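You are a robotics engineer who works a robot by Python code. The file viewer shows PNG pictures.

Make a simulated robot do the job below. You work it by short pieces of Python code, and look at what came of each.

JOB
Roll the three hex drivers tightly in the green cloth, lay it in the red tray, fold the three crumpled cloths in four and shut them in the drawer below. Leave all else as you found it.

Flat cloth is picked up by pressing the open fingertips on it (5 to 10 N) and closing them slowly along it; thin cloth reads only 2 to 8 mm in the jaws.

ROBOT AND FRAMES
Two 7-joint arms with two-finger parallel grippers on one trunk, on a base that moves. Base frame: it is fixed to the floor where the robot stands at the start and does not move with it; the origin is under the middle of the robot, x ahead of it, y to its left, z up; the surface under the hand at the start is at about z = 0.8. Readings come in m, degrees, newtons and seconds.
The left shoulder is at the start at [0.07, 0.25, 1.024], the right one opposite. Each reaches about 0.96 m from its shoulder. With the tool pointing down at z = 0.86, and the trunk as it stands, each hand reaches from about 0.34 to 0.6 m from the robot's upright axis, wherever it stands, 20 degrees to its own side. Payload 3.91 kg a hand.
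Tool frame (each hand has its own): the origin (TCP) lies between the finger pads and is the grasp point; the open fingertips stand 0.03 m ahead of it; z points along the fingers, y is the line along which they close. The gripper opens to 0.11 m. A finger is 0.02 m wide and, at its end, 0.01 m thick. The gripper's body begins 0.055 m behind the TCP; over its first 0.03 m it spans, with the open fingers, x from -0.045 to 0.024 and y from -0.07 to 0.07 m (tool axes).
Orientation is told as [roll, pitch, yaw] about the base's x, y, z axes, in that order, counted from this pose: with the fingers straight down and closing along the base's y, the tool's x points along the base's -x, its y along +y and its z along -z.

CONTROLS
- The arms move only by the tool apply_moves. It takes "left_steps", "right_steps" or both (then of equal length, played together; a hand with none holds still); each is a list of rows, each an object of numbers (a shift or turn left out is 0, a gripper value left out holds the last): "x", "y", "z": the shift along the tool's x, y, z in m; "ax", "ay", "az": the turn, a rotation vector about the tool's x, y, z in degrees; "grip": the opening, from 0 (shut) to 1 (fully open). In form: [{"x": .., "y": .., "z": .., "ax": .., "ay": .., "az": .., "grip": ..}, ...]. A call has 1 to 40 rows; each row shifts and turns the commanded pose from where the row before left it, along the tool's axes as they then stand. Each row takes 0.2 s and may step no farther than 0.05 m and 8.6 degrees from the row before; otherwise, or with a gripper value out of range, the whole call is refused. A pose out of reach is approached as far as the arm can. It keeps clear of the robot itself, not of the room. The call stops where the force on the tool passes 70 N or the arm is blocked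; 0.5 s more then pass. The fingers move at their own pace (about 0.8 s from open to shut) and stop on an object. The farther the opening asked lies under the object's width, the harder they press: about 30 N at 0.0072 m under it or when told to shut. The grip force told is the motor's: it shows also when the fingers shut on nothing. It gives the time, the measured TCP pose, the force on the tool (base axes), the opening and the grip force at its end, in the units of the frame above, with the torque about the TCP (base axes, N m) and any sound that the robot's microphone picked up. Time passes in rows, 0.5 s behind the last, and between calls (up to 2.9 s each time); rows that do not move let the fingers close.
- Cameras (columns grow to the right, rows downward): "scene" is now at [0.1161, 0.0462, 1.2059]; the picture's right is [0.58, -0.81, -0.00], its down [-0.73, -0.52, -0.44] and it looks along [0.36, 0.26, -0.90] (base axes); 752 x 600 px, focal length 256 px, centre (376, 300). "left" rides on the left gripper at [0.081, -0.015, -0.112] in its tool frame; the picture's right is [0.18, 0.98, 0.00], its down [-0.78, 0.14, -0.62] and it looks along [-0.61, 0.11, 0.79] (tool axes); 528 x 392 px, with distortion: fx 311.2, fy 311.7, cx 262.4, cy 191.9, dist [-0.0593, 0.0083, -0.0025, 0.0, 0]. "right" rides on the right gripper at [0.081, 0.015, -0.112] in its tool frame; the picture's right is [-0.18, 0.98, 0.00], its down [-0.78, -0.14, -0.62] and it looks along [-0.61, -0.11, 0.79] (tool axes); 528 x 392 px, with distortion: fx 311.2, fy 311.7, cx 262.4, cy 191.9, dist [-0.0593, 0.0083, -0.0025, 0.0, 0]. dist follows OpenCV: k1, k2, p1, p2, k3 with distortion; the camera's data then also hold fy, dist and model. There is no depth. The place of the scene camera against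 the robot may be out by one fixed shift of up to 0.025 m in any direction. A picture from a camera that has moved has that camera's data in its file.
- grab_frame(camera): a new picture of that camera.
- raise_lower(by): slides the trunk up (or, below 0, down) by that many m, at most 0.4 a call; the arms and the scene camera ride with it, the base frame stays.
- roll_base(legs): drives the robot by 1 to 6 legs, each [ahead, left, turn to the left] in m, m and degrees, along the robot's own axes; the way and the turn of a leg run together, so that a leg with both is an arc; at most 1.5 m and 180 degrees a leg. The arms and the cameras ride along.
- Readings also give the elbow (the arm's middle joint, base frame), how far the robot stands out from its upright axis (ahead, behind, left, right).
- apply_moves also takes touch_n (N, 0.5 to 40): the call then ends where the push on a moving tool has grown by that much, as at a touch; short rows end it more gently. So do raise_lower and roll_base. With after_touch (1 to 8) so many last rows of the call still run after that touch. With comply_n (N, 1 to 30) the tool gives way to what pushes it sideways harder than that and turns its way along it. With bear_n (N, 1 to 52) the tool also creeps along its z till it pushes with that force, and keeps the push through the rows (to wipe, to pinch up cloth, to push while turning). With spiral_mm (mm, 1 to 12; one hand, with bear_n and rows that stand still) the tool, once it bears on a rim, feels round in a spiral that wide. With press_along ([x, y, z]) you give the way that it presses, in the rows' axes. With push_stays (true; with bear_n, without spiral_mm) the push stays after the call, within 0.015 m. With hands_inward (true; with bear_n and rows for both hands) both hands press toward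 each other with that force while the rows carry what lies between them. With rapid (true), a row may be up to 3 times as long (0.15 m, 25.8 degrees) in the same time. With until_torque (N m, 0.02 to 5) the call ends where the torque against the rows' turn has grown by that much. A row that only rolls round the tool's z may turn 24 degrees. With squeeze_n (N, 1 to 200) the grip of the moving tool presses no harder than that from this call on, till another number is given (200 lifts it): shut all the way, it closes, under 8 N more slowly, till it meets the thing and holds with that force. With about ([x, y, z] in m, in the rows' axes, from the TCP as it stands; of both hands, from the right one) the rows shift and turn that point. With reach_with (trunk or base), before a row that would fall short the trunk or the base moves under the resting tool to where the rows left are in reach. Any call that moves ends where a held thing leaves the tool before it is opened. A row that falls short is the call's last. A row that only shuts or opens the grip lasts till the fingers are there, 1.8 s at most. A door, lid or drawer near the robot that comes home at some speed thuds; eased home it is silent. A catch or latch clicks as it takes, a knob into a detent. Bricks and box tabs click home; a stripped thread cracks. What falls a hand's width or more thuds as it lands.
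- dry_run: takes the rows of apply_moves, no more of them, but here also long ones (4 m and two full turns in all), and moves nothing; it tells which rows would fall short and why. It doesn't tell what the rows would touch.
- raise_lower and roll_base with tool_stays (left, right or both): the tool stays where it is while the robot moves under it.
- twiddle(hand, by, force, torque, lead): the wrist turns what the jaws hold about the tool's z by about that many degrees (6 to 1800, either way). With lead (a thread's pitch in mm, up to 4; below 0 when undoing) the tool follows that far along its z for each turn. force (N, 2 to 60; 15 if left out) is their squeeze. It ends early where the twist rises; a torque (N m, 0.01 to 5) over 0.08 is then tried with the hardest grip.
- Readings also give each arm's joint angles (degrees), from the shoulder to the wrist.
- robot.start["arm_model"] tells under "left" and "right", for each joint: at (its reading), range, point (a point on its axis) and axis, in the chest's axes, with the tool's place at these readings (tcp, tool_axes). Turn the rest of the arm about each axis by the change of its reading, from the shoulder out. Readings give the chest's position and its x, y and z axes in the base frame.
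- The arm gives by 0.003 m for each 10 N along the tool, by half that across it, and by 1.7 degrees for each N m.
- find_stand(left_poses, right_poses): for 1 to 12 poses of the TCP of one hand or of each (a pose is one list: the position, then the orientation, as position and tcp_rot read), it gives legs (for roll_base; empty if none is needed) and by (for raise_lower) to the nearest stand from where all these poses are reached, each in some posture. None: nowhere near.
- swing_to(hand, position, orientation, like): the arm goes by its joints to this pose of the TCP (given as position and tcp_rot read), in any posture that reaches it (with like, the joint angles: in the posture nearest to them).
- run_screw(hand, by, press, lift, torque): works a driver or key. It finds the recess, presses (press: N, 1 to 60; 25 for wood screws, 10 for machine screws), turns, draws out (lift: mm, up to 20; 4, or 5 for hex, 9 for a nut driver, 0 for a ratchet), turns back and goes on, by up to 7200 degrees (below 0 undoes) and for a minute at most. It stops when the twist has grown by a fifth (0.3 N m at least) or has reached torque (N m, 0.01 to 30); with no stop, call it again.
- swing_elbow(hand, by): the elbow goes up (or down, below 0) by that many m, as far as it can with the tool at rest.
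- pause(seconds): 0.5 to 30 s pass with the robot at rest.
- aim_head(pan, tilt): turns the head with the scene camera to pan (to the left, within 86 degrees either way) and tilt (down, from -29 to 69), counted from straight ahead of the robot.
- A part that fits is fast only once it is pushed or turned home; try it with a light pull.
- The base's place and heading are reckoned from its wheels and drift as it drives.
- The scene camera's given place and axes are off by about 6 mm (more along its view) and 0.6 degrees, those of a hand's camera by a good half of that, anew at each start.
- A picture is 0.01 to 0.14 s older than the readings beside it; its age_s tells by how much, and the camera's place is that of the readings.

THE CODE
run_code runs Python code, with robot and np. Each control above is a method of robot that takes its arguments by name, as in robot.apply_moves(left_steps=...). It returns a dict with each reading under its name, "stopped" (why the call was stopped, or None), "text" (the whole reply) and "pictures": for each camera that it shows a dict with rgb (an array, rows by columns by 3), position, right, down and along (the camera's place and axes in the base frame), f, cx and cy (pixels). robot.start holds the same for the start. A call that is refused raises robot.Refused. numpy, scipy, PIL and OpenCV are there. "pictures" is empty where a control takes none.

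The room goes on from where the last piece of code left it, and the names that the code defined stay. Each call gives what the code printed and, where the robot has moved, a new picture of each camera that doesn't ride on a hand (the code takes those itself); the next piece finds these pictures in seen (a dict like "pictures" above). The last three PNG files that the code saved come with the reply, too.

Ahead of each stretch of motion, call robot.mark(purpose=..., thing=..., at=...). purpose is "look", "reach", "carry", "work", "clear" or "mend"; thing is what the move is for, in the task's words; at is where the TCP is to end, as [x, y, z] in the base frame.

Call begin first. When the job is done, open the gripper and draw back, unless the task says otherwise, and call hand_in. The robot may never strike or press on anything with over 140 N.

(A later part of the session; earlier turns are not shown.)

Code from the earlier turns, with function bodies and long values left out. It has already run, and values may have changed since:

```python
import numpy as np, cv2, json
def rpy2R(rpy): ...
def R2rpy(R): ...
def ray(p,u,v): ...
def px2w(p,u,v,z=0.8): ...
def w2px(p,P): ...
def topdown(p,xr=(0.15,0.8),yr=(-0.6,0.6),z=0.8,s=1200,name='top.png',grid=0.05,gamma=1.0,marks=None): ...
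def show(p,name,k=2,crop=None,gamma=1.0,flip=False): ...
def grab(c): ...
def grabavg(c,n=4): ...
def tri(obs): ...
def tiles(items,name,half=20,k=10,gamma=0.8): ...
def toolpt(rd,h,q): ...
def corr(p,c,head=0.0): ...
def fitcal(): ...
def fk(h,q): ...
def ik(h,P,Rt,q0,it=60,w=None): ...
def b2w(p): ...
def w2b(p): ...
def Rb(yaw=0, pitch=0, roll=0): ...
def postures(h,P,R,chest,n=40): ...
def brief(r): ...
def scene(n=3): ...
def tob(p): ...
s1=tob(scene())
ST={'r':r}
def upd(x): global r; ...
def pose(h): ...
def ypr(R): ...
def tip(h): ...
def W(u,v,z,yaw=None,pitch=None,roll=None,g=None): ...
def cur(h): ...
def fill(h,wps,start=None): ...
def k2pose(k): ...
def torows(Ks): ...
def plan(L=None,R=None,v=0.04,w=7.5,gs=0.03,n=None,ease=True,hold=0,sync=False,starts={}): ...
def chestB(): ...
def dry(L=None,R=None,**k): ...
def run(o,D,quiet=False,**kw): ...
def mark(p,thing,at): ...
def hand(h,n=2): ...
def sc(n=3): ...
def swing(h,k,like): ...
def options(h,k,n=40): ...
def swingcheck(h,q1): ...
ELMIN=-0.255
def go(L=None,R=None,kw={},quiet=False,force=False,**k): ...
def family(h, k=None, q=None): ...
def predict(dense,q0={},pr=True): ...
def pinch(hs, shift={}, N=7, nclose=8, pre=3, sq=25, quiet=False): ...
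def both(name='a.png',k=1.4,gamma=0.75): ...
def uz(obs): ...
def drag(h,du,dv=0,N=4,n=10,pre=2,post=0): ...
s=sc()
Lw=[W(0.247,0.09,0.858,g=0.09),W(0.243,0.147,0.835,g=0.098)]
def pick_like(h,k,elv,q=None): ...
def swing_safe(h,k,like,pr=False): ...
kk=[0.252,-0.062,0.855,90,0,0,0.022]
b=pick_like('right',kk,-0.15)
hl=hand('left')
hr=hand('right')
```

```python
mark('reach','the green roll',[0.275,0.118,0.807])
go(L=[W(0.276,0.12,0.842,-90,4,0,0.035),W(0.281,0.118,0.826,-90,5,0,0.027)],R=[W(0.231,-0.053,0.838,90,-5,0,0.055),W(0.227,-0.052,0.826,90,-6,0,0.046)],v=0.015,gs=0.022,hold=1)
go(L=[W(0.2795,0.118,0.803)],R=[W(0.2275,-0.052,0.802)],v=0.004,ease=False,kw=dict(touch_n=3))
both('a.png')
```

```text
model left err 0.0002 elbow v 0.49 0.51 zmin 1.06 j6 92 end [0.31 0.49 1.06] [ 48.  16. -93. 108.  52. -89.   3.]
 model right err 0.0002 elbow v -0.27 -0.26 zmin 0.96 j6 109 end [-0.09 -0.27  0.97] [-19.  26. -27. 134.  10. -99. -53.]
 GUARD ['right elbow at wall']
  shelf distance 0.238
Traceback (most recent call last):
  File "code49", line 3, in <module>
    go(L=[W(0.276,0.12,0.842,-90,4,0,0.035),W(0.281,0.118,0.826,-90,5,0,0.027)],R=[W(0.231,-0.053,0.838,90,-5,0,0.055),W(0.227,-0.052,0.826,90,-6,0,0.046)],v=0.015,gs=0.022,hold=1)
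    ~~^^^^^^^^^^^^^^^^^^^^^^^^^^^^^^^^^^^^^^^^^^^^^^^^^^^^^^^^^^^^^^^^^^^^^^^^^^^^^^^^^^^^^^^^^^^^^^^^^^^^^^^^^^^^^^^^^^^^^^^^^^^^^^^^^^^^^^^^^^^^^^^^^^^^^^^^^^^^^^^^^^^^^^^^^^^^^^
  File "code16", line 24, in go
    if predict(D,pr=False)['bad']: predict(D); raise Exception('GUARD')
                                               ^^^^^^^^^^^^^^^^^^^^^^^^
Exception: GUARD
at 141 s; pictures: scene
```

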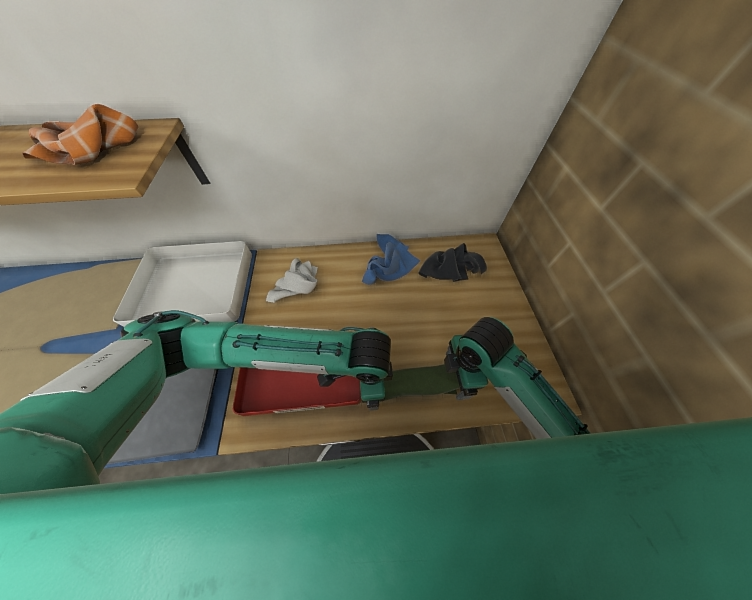

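```python
x=upd(robot.swing_elbow(hand='right',by=-0.013)); brief(x)
go(L=[W(0.276,0.12,0.842,-90,4,0,0.035),W(0.281,0.118,0.826,-90,5,0,0.027)],R=[W(0.231,-0.053,0.838,90,-5,0,0.055),W(0.227,-0.052,0.826,90,-6,0,0.046)],v=0.015,gs=0.022,hold=1)
go(L=[W(0.2795,0.118,0.803)],R=[W(0.2275,-0.052,0.802)],v=0.004,ease=False,kw=dict(touch_n=3))
both('a.png')
```

```text
t=141.8 stop=None base=[-0.0267, 0.1545, -8.6] chest z=1.3232
 left: P[0.2464 0.1463 0.8702] tip[0.2463 0.1463 0.8402] rpy[ -0.2  -0.1 -90. ] F[ 0.4 -0.5 -0.2] op=0.0972 gf=0.0 el[0.3  0.51 1.06] q[ 47  20 -96 119  45 -92  10]
 right: P[ 0.2522 -0.0619  0.8678] tip[ 0.2521 -0.0619  0.8378] rpy[ 0.2  0.  90.1] F[ 0.2  0.1 -0.4] op=0.0978 gf=0.0 el[-0.06 -0.23  0.95] q[ -15   20  -20  131   14 -110  -61]
  | stops so far: 1
t=143.4 stop=None base=[-0.0267, 0.1545, -8.6] chest z=1.3233
 left: P[0.2831 0.1178 0.8558] tip[0.2806 0.1179 0.8259] rpy[ -4.7   0.2 -90. ] F[ 0.2 -0.3 -0.1] op=0.0282 gf=0.0 el[0.31 0.49 1.06] q[ 48  16 -93 108  52 -90   4]
 right: P[ 0.2237 -0.0517  0.8565] tip[ 0.2269 -0.0518  0.8267] rpy[-6.2  0.1 89.9] F[ 0.4  0.2 -0.2] op=0.0459 gf=0.0 el[-0.11 -0.24  0.97] q[ -23   21  -22  134    6 -100  -59]
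  | left joints allow a turn about the tool's z of: [200.0, -220.0]
  | right joints allow a turn about the tool's z of: [80.0, -200.0]
  | stops so far: 1
t=145.5 stop=stopped in row 7 (left hand): the force on the tool changed by as much as was asked; the commanded pose now lies on the row's line, as far along as the tool got base=[-0.0267, 0.1545, -8.6] chest z=1.3232
 left: P[0.2822 0.1181 0.8381] tip[0.2797 0.1182 0.8082] rpy[ -4.8   0.2 -90. ] F[ 0.6 -0.5  0.5] op=0.0282 gf=0.0 el[0.3  0.49 1.06] q[ 47  16 -94 107  50 -88   3]
 right: P[ 0.2239 -0.0515  0.8364] tip[ 0.2272 -0.0515  0.8066] rpy[-6.2  0.1 89.9] F[ 0.4  0.4 -0.1] op=0.0459 gf=0.1 el[-0.11 -0.24  0.97] q[-23  21 -23 132   6 -96 -59]
  | left joints allow a turn about the tool's z of: [200.0, -220.0]
  | right joints allow a turn about the tool's z of: [80.0, -200.0]
  | stops so far: 1
  | stopped in row 7 (left hand): the force on the tool changed by as much as was asked; the commanded pose now lies on the row's line, as far along as the tool got
at 146 s; pictures: scene, a.png
```

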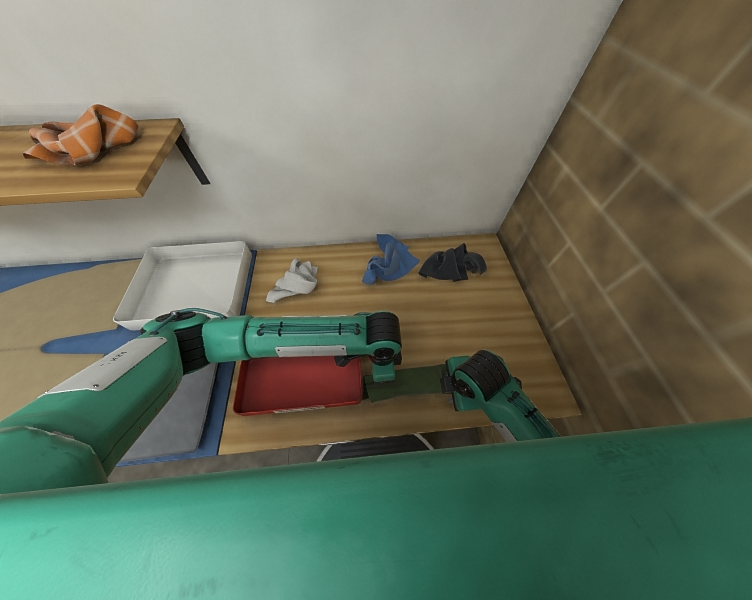

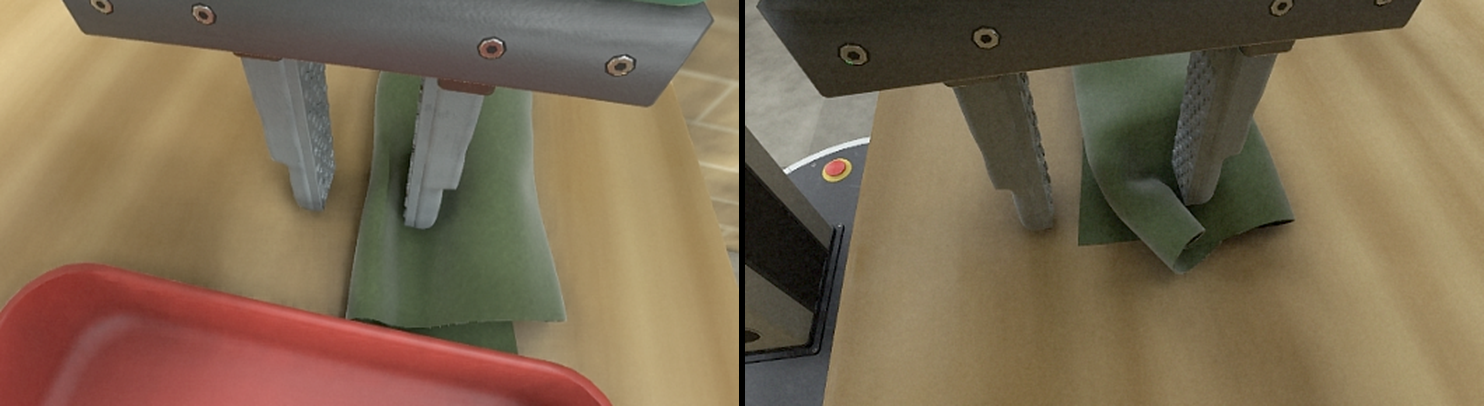

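```python
mark('work','the green roll',[0.275,0.118,0.807])
go(L=[W(0.275,0.118,0.807,g=0.0)],R=[W(0.2315,-0.0515,0.8045,g=0.03),W(0.2355,-0.0515,0.8035,g=0.0)],n=8,hold=3,ease=False,kw=dict(squeeze_n=200))
both('a.png')
```

```text
t=153.5 stop=None base=[-0.0267, 0.1545, -8.6] chest z=1.3233
 left: P[0.2774 0.1179 0.8367] tip[0.2749 0.1178 0.8068] rpy[ -4.9  -0.1 -89.9] F[ 0.9 -0.4  0.4] op=0.0069 gf=30.3 el[0.3  0.49 1.05] q[ 46  16 -94 107  50 -88   3]
 right: P[ 0.2321 -0.052   0.834 ] tip[ 0.2352 -0.0519  0.8042] rpy[-5.9 -0.2 89.9] F[0.3 0.  0. ] op=0.0069 gf=9.2 el[-0.11 -0.24  0.97] q[-22  21 -22 130   7 -96 -59]
  | left joints allow a turn about the tool's z of: [200.0, -220.0]
  | right joints allow a turn about the tool's z of: [80.0, -200.0]
  | stops so far: 1
at 154 s; pictures: scene, a.png
```

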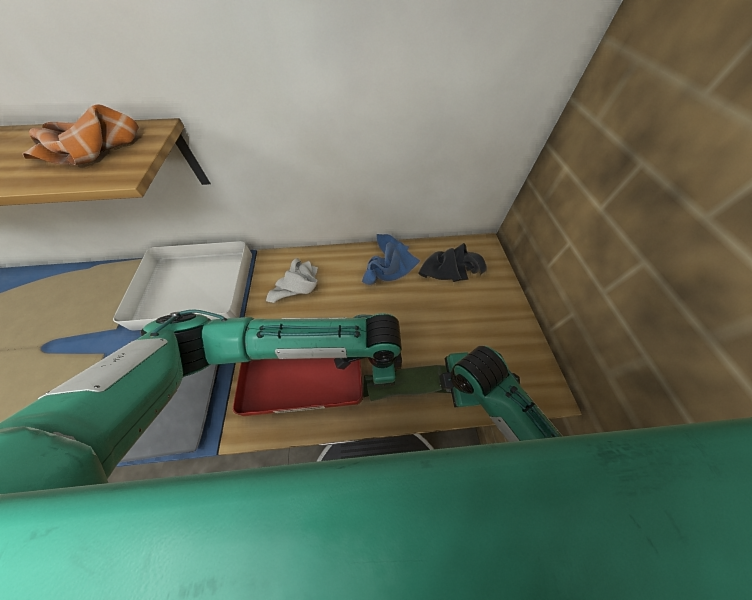

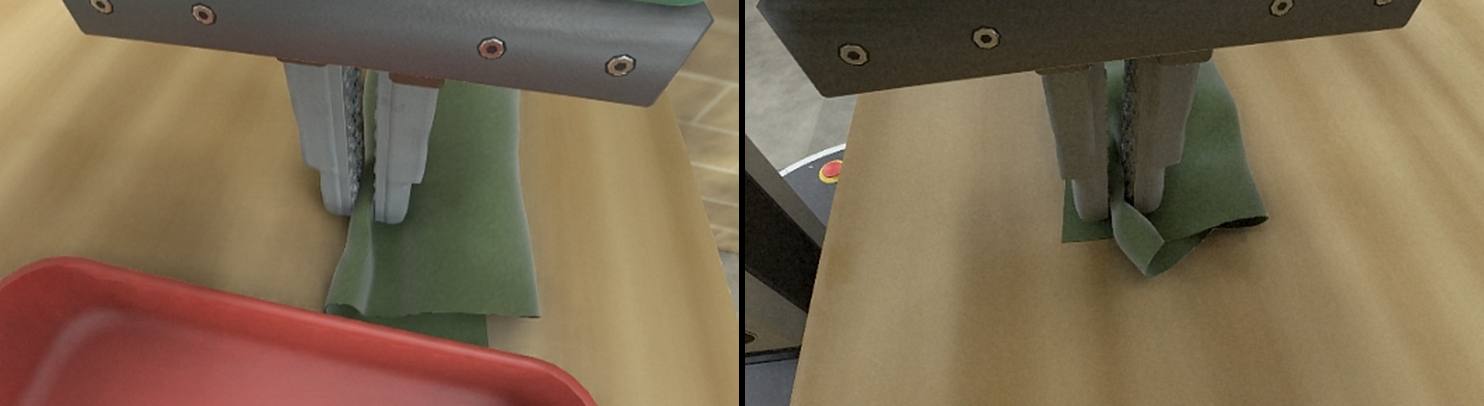

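```python
mark('carry','the green roll',[0.32,0.41,0.81])
x=upd(robot.raise_lower(by=0.035)); brief(x)
both('a.png'); s=sc()
show(s,'b.png',k=6,crop=(340,320,490,430),gamma=0.6)
```

```text
t=154.6 stop=None base=[-0.0267, 0.1545, -8.6] chest z=1.3584
 left: P[0.2776 0.1181 0.8713] tip[0.275  0.1182 0.8414] rpy[ -5.    0.1 -90. ] F[ 0.2 -0.5 -0.9] op=0.0069 gf=29.7 el[0.3  0.49 1.09] q[ 46  16 -94 107  50 -88   3]
 right: P[ 0.2325 -0.0525  0.8682] tip[ 0.2355 -0.0524  0.8384] rpy[-5.9 -0.1 89.9] F[ 0.5  0.3 -0.6] op=0.0069 gf=9.2 el[-0.11 -0.24  1.  ] q[-22  21 -22 130   7 -96 -60]
  | stops so far: 1
at 155 s; pictures: scene, a.png, b.png
```

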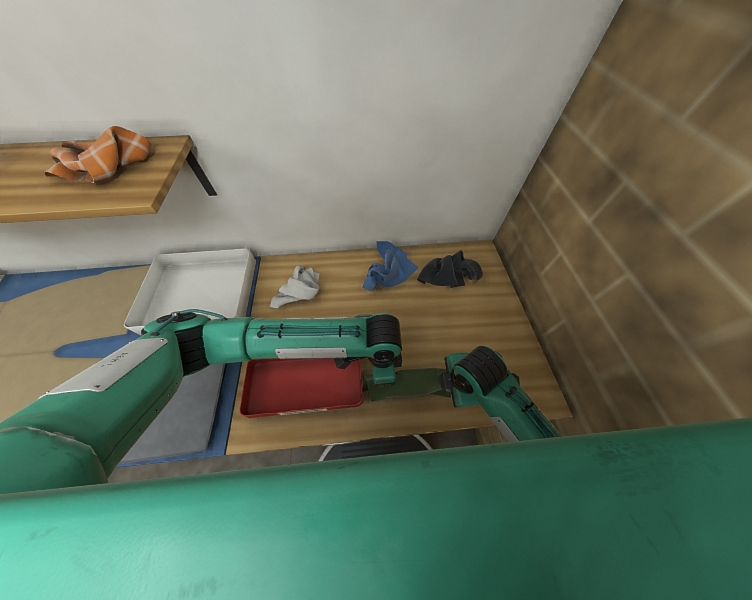

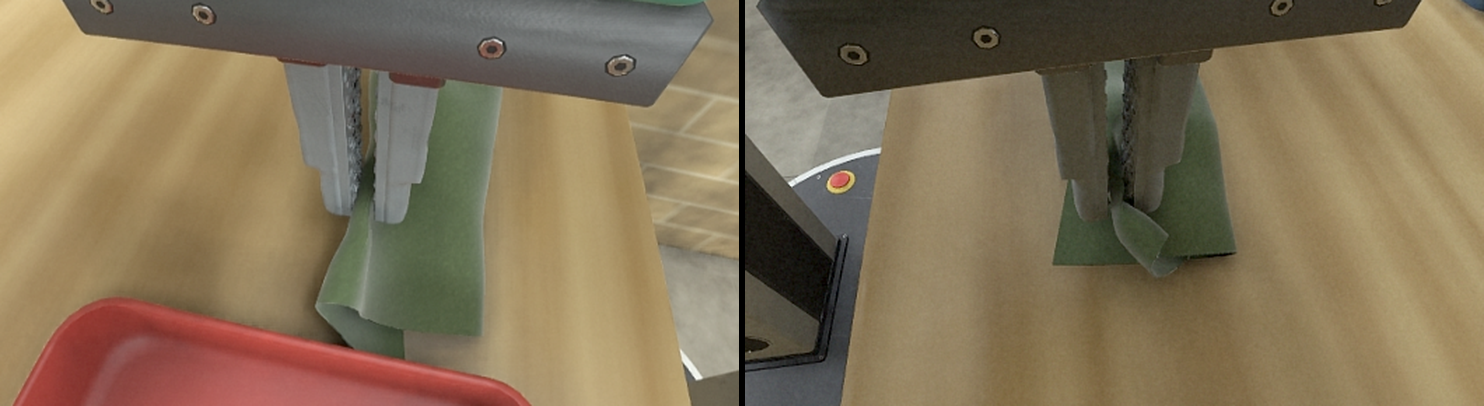

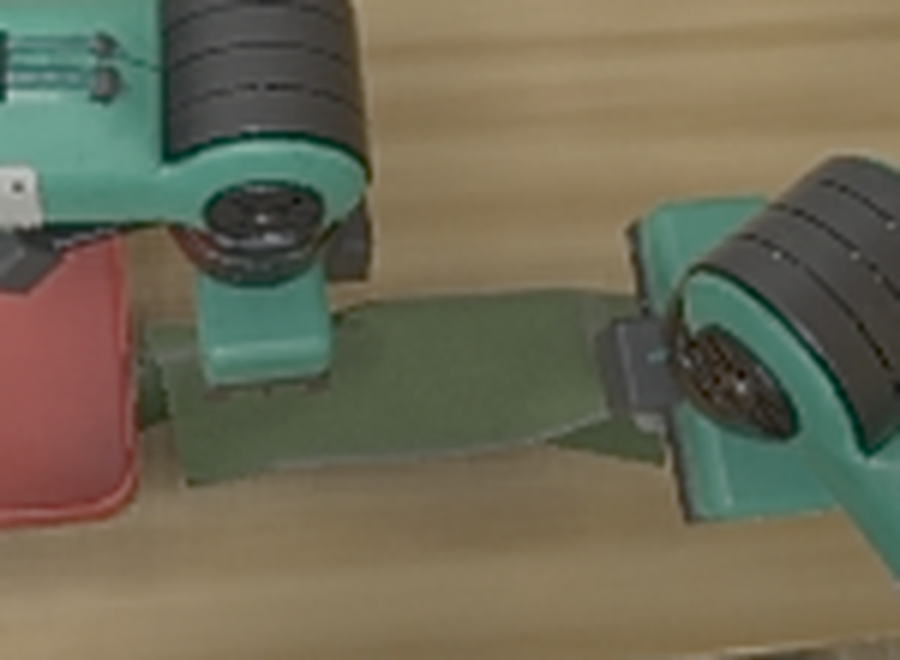

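```python
x=upd(robot.raise_lower(by=0.065)); brief(x)
both('a.png'); s=sc()
show(s,'b.png',k=6,crop=(340,320,490,430),gamma=0.6)
```

```text
t=156.4 stop=None base=[-0.0267, 0.1545, -8.6] chest z=1.4233
 left: P[0.2773 0.1175 0.9361] tip[0.2747 0.1175 0.9062] rpy[ -5.   0. -90.] F[ 0.1 -0.5 -0.6] op=0.0069 gf=29.9 el[0.3  0.49 1.15] q[ 46  16 -94 107  50 -88   3]
 right: P[ 0.2323 -0.0522  0.9328] tip[ 0.2354 -0.0521  0.903 ] rpy[-5.9 -0.2 89.9] F[ 0.3  0.5 -0.4] op=0.0072 gf=9.5 el[-0.11 -0.24  1.07] q[-22  21 -22 130   7 -96 -60]
  | stops so far: 1
at 157 s; pictures: scene, a.png, b.png
```

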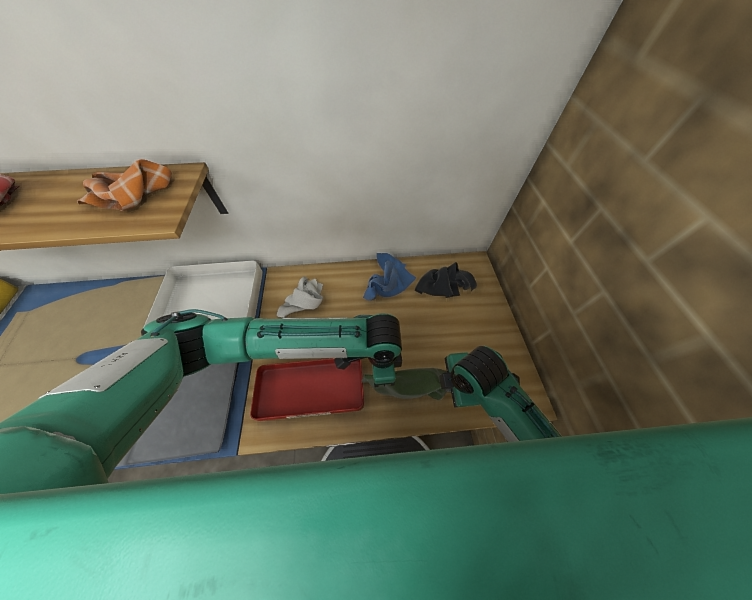

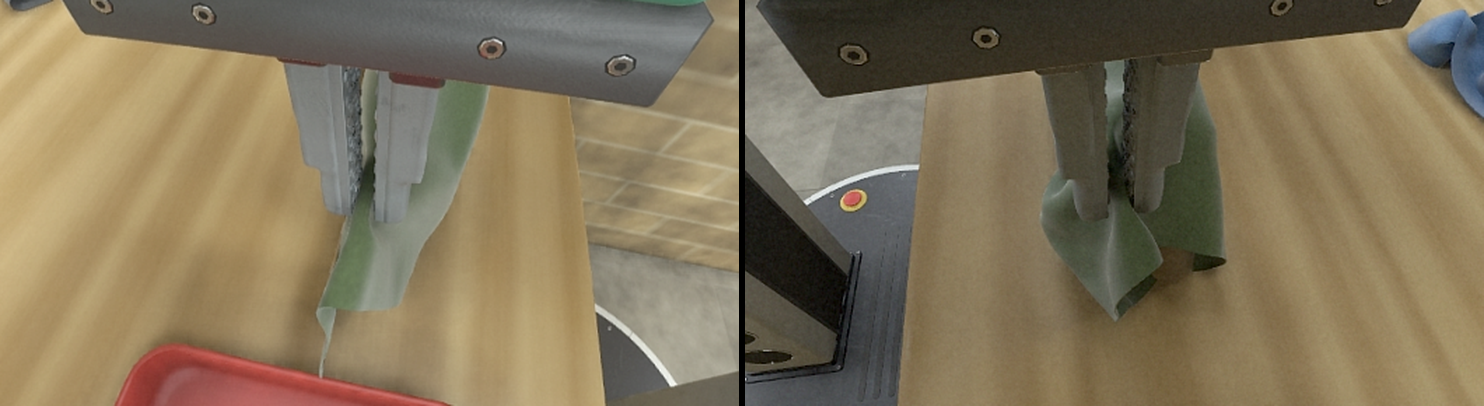

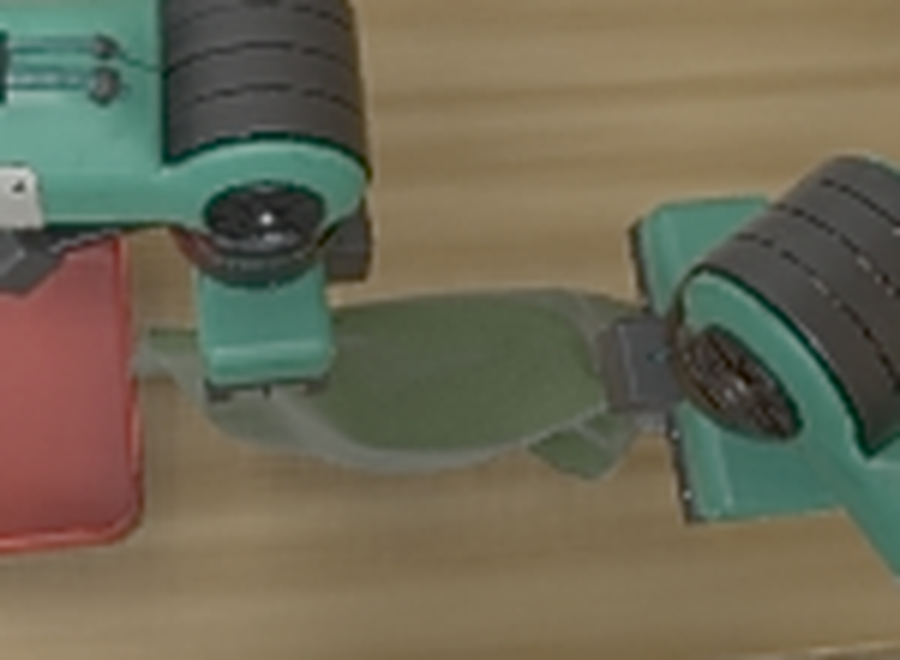

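```python
kl=cur('left'); kr=cur('right')
def off(k,du,dv,dz,g=None): return W(k[0]+du,k[1]+dv,k[2]+dz,g=g)
pth=[(0.002,0.05,0.006),(0.006,0.24,0.006),(0.008,0.29,-0.008)]
go(L=[off(kl,*a) for a in pth],R=[off(kr,*a) for a in pth],v=0.025,sync=True)
both('a.png'); s=sc()
show(s,'b.png',k=6,crop=(220,320,400,440),gamma=0.6)
```

```text
t=160.9 stop=None base=[-0.0267, 0.1545, -8.6] chest z=1.4236
 left: P[0.2861 0.4077 0.9281] tip[0.2835 0.4076 0.8982] rpy[ -5.   -0.1 -90. ] F[ 0.2 -0.4 -0.9] op=0.0069 gf=30.2 el[0.19 0.73 1.27] q[ 47  58 -95 121  52 -70 -19]
 right: P[0.2407 0.2393 0.925 ] tip[0.2439 0.2393 0.8952] rpy[-6.  -0.1 89.8] F[ 0.2 -1.6  1.2] op=0.0078 gf=12.0 el[-0.03 -0.03  1.03] q[  -8   -8  -51  105  -16 -102  -44]
  | left joints allow a turn about the tool's z of: [170.0, -270.0]
  | right joints allow a turn about the tool's z of: [0.0, -220.0]
  | stops so far: 1
at 161 s; pictures: scene, a.png, b.png
```

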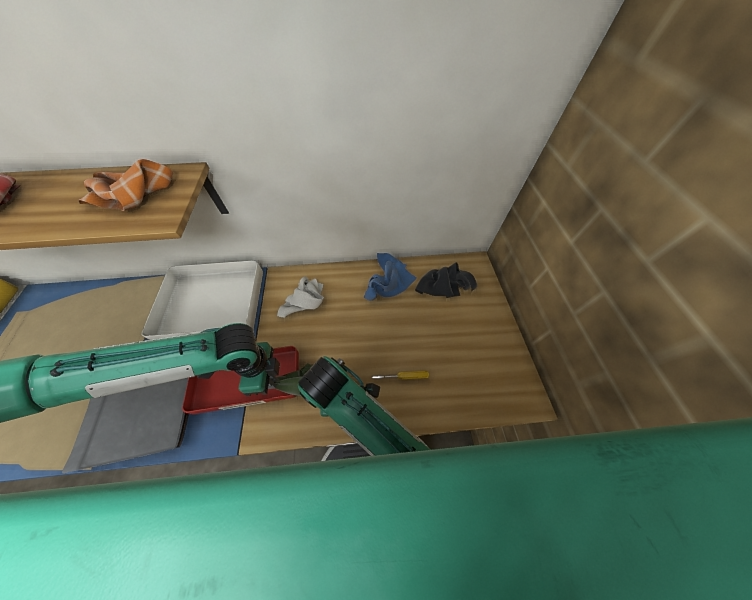

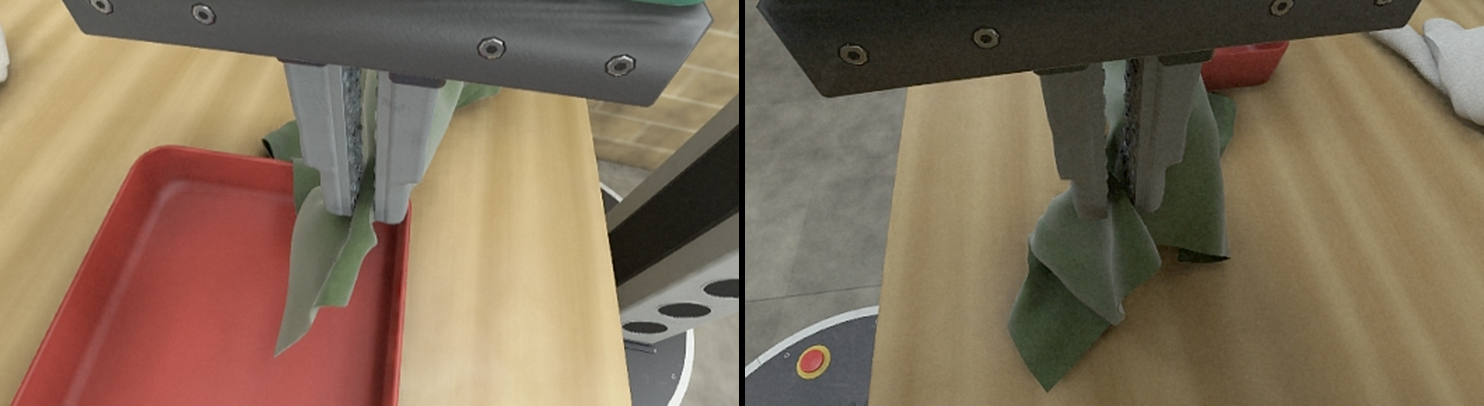

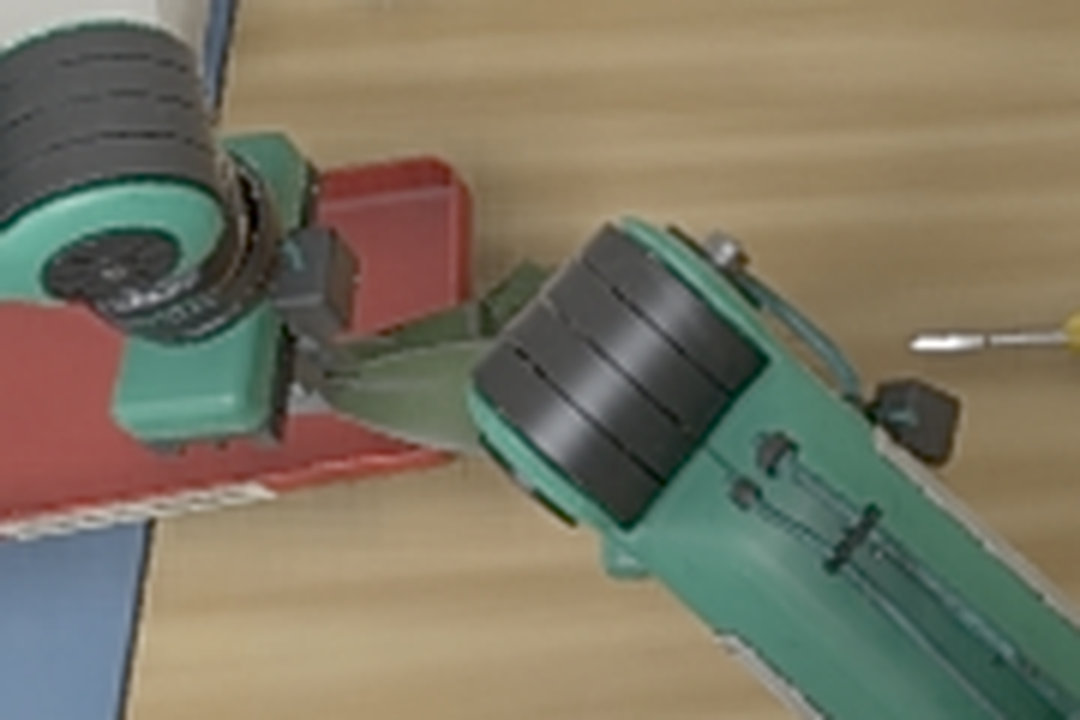

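```python
hl=hand('left',3); hr=hand('right',3); s=sc()
topdown(s,xr=(0.1,0.55),yr=(-0.15,0.75),z=0.81,s=1600,name='c.png',grid=0.05,gamma=0.7)
show(hl,'a.png',k=2.6,crop=(0,0,528,290),gamma=0.65,flip=True)
show(hr,'b.png',k=2.6,crop=(0,0,528,290),gamma=0.6,flip=True)
```

```text
at 161 s; pictures: c.png, a.png, b.png
```

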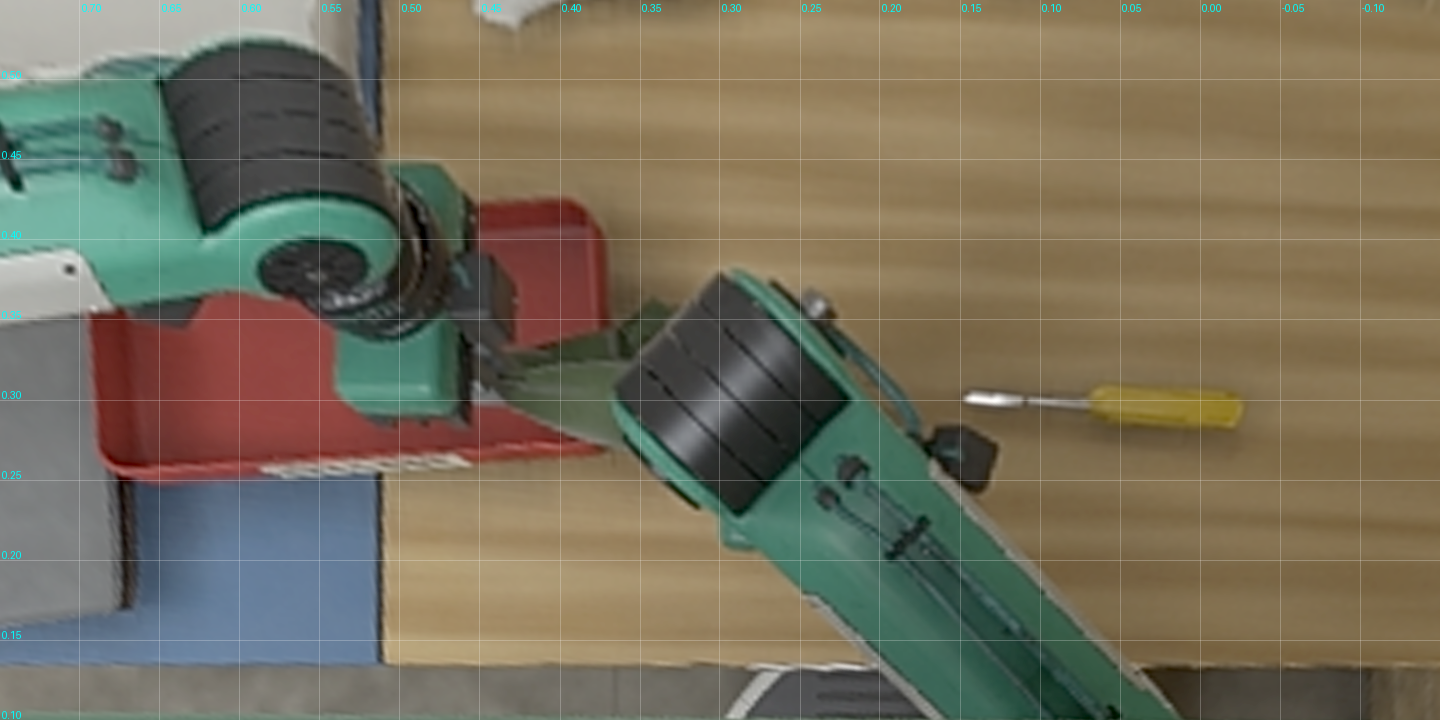

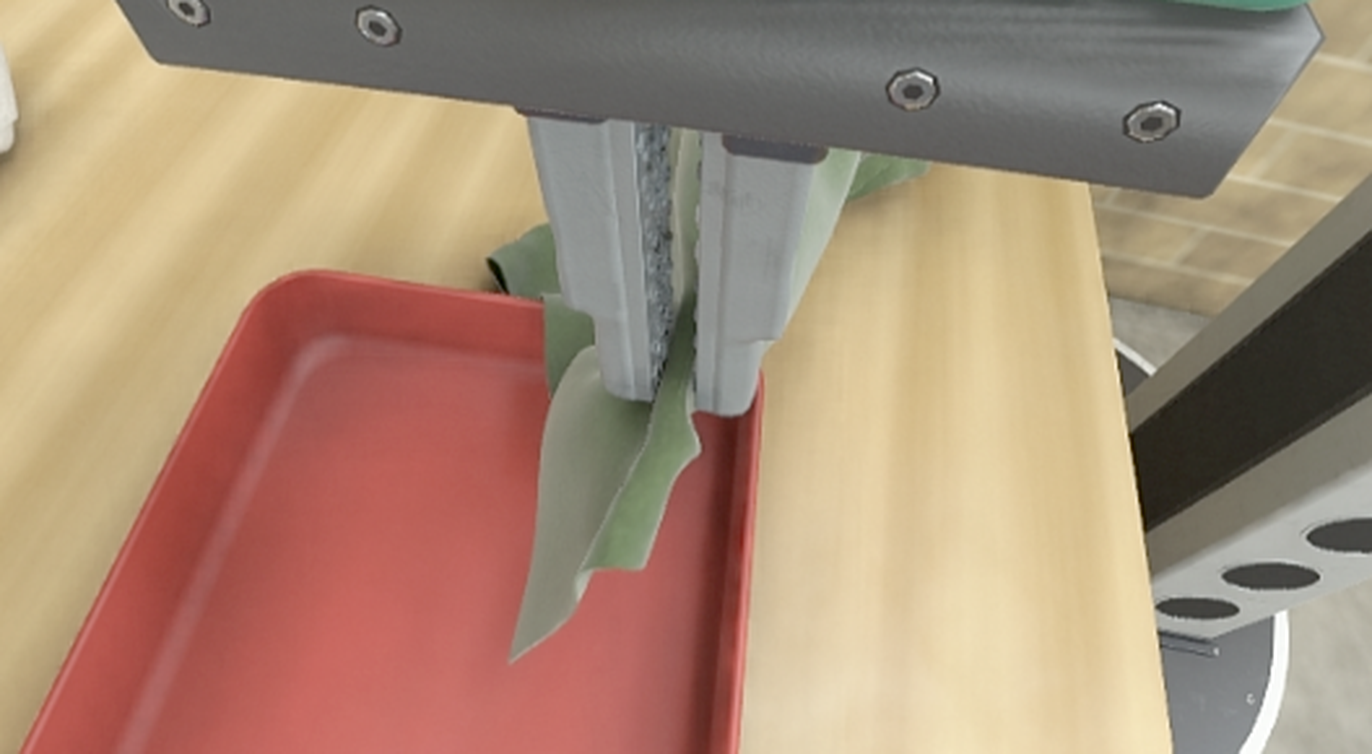

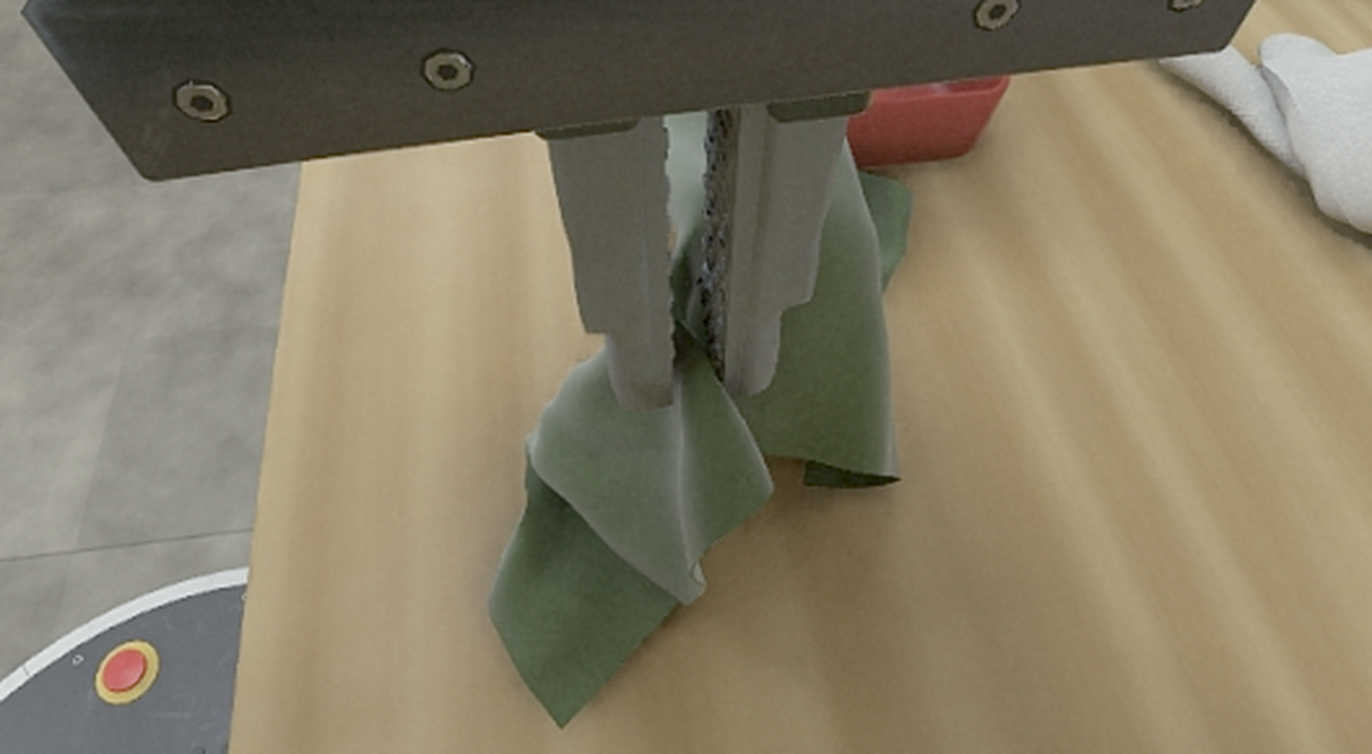

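```python
kl=cur('left'); kr=cur('right')
mark('mend','green cloth with two drivers',[0.465,0.325,0.81])
pth=[(0.0,-0.05,0.006),(0.06,-0.085,0.008),(0.19,-0.085,0.006),(0.232,-0.085,-0.012)]
go(L=[off(kl,*a) for a in pth],R=[off(kr,*a) for a in pth],v=0.02,sync=True)
both('a.png'); s=sc()
topdown(s,xr=(0.1,0.65),yr=(-0.1,1.1),z=0.81,s=1200,name='c.png',grid=0.05,gamma=0.7)
topdown(s1,xr=(0.1,0.65),yr=(-0.1,1.1),z=0.81,s=1200,name='b.png',grid=0.05,gamma=0.7)
```

```text
model left err 0.0001 elbow v 0.59 0.73 zmin 1.23 j6 77 end [0.31 0.59 1.23] [ 57.  32. -88.  81.  68. -74. -38.]
 model right err 0.0001 elbow v -0.08 -0.03 zmin 1.02 j6 104 end [ 0.14 -0.04  1.05] [ 16.  -7. -31.  84.  -1. -96. -58.]
  shelf distance 0.109
Traceback (most recent call last):
  File "code56", line 5, in <module>
    go(L=[off(kl,*a) for a in pth],R=[off(kr,*a) for a in pth],v=0.02,sync=True)
    ~~^^^^^^^^^^^^^^^^^^^^^^^^^^^^^^^^^^^^^^^^^^^^^^^^^^^^^^^^^^^^^^^^^^^^^^^^^^
  File "code16", line 24, in go
    if predict(D,pr=False)['bad']: predict(D); raise Exception('GUARD')
                                               ^^^^^^^^^^^^^^^^^^^^^^^^
Exception: GUARD
at 161 s; pictures: scene
```

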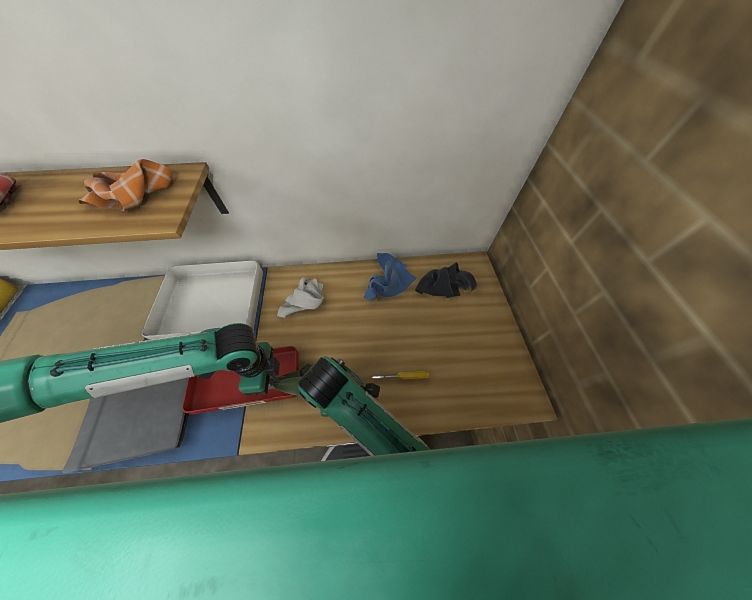

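```python
x=upd(robot.swing_elbow(hand='left',by=-0.13)); brief(x)
kl=cur('left'); kr=cur('right')
pth=[(0.0,-0.05,0.006),(0.06,-0.085,0.008),(0.19,-0.085,0.006),(0.228,-0.085,-0.012)]
go(L=[off(kl,*a) for a in pth],R=[off(kr,*a) for a in pth],v=0.02,sync=True)
both('a.png'); s=sc()
topdown(s,xr=(0.1,0.65),yr=(-0.1,1.1),z=0.81,s=1200,name='c.png',grid=0.05,gamma=0.7)
topdown(s1,xr=(0.1,0.65),yr=(-0.1,1.1),z=0.81,s=1200,name='b.png',grid=0.05,gamma=0.7)
```

```text
t=162.9 stop=None base=[-0.0267, 0.1545, -8.6] chest z=1.4236
 left: P[0.2857 0.4075 0.9283] tip[0.2832 0.4074 0.8984] rpy[ -4.8  -0.2 -89.9] F[ 0.4 -0.4 -0.5] op=0.0069 gf=30.3 el[0.04 0.68 1.13] q[  2  45 -39 121  39 -93 -41]
 right: P[0.2404 0.2392 0.9249] tip[0.2436 0.2393 0.8951] rpy[-6.  -0.1 89.8] F[-0.1 -2.2  1.5] op=0.0078 gf=11.6 el[-0.03 -0.03  1.03] q[  -8   -8  -51  105  -16 -102  -44]
  | stops so far: 1
t=167.7 stop=None base=[-0.0267, 0.1545, -8.6] chest z=1.4229
 left: P[0.5131 0.3222 0.9151] tip[0.5106 0.3221 0.8852] rpy[ -4.8  -0.1 -90. ] F[ 0.2 -0.5 -0.7] op=0.0069 gf=29.7 el[0.22 0.54 1.11] q[ 30  22 -44  83  39 -96 -53]
 right: P[0.4688 0.1541 0.9138] tip[0.472 0.154 0.884] rpy[-6.1  0.2 90.1] F[ 0.2  0.4 -0.4] op=0.0018 gf=30.1 el[ 0.14 -0.05  1.05] q[ 15  -6 -32  86   0 -97 -57]
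  | left joints allow a turn about the tool's z of: [130.0, -190.0]
  | right joints allow a turn about the tool's z of: [10.0, -160.0]
  | stops so far: 1
at 168 s; pictures: scene, a.png, c.png, b.png
```

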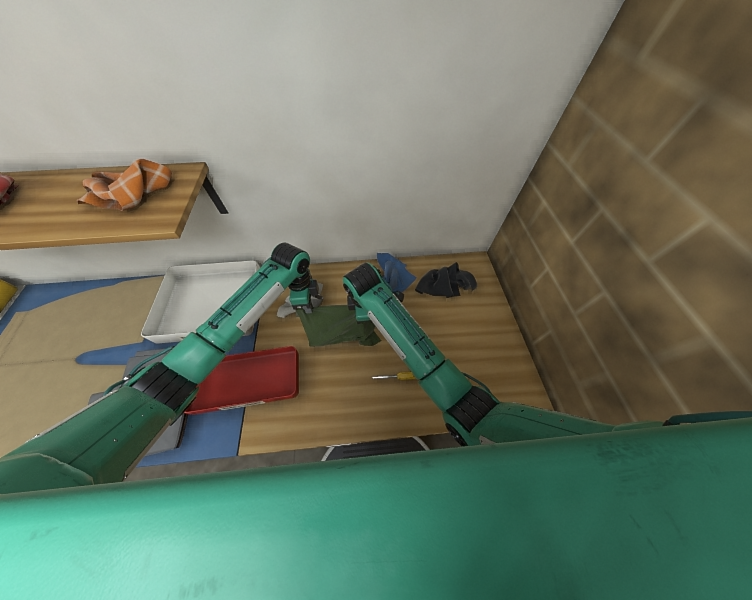

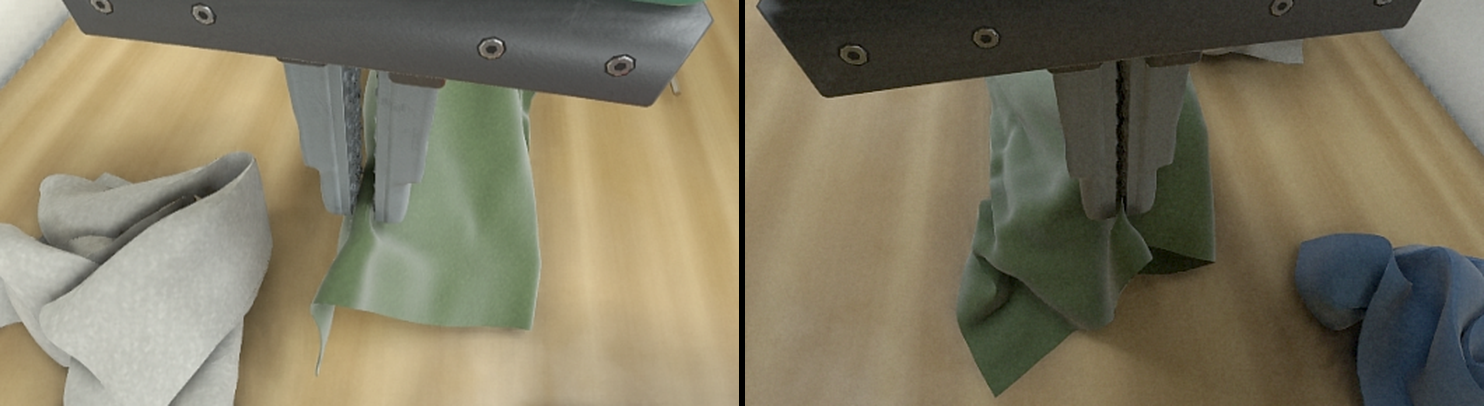

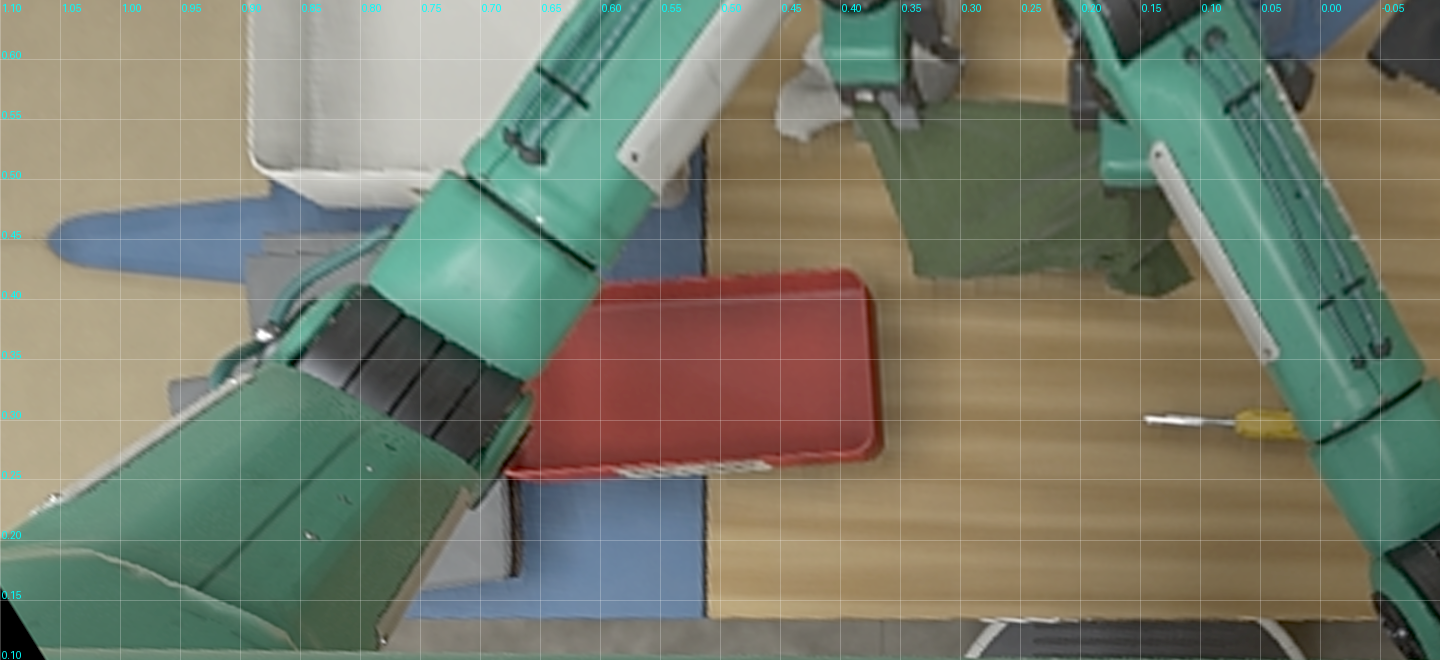

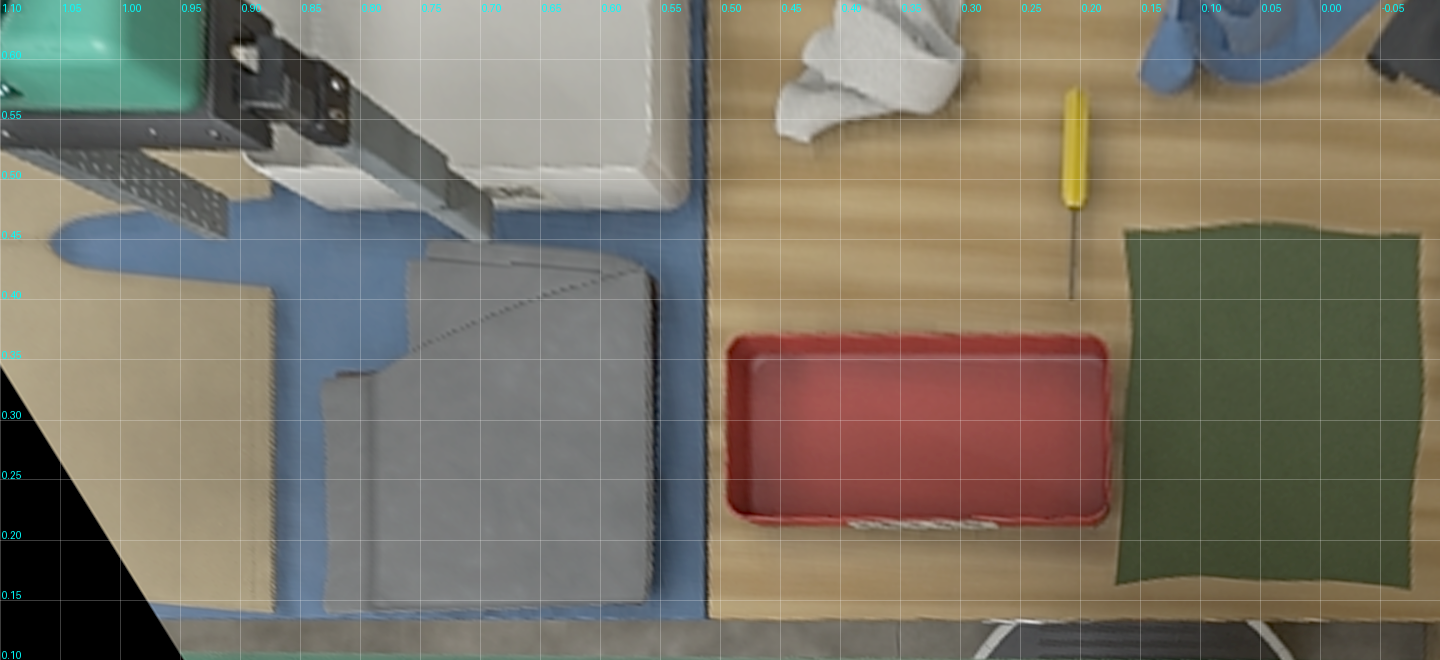

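```python
mark('mend','green cloth',[0.41,0.31,1.05])
go(L=[W(0.485,0.32,0.92,-90,0),W(0.44,0.315,0.98,-90,-5),W(0.425,0.31,1.01,-90,-10)],R=[W(0.452,0.153,0.895,90,-8),W(0.41,0.148,0.935,90,-12),W(0.40,0.145,0.96,90,-15)],v=0.012,sync=True)
both('a.png'); s=sc()
show(s,'b.png',k=5,crop=(240,260,440,420),gamma=0.6)
```

```text
t=171.4 stop=None base=[-0.0267, 0.1545, -8.6] chest z=1.4238
 left: P[0.4198 0.3104 1.0397] tip[0.4249 0.3103 1.0101] rpy[  9.8  -0.2 -89.8] F[ 0.2 -0.5 -0.5] op=0.0069 gf=29.9 el[0.17 0.59 1.1 ] q[  23   30  -42  119   32 -106  -38]
 right: P[0.3922 0.1455 0.989 ] tip[0.3998 0.1454 0.96  ] rpy[-14.8   0.1  89.7] F[ 0.8  0.1 -0.2] op=0.0018 gf=29.7 el[ 0.08 -0.07  1.03] q[   6   -3  -38  110   -8 -104  -54]
  | left joints allow a turn about the tool's z of: [160.0, -240.0]
  | right joints allow a turn about the tool's z of: [20.0, -210.0]
  | stops so far: 1
at 172 s; pictures: scene, a.png, b.png
```

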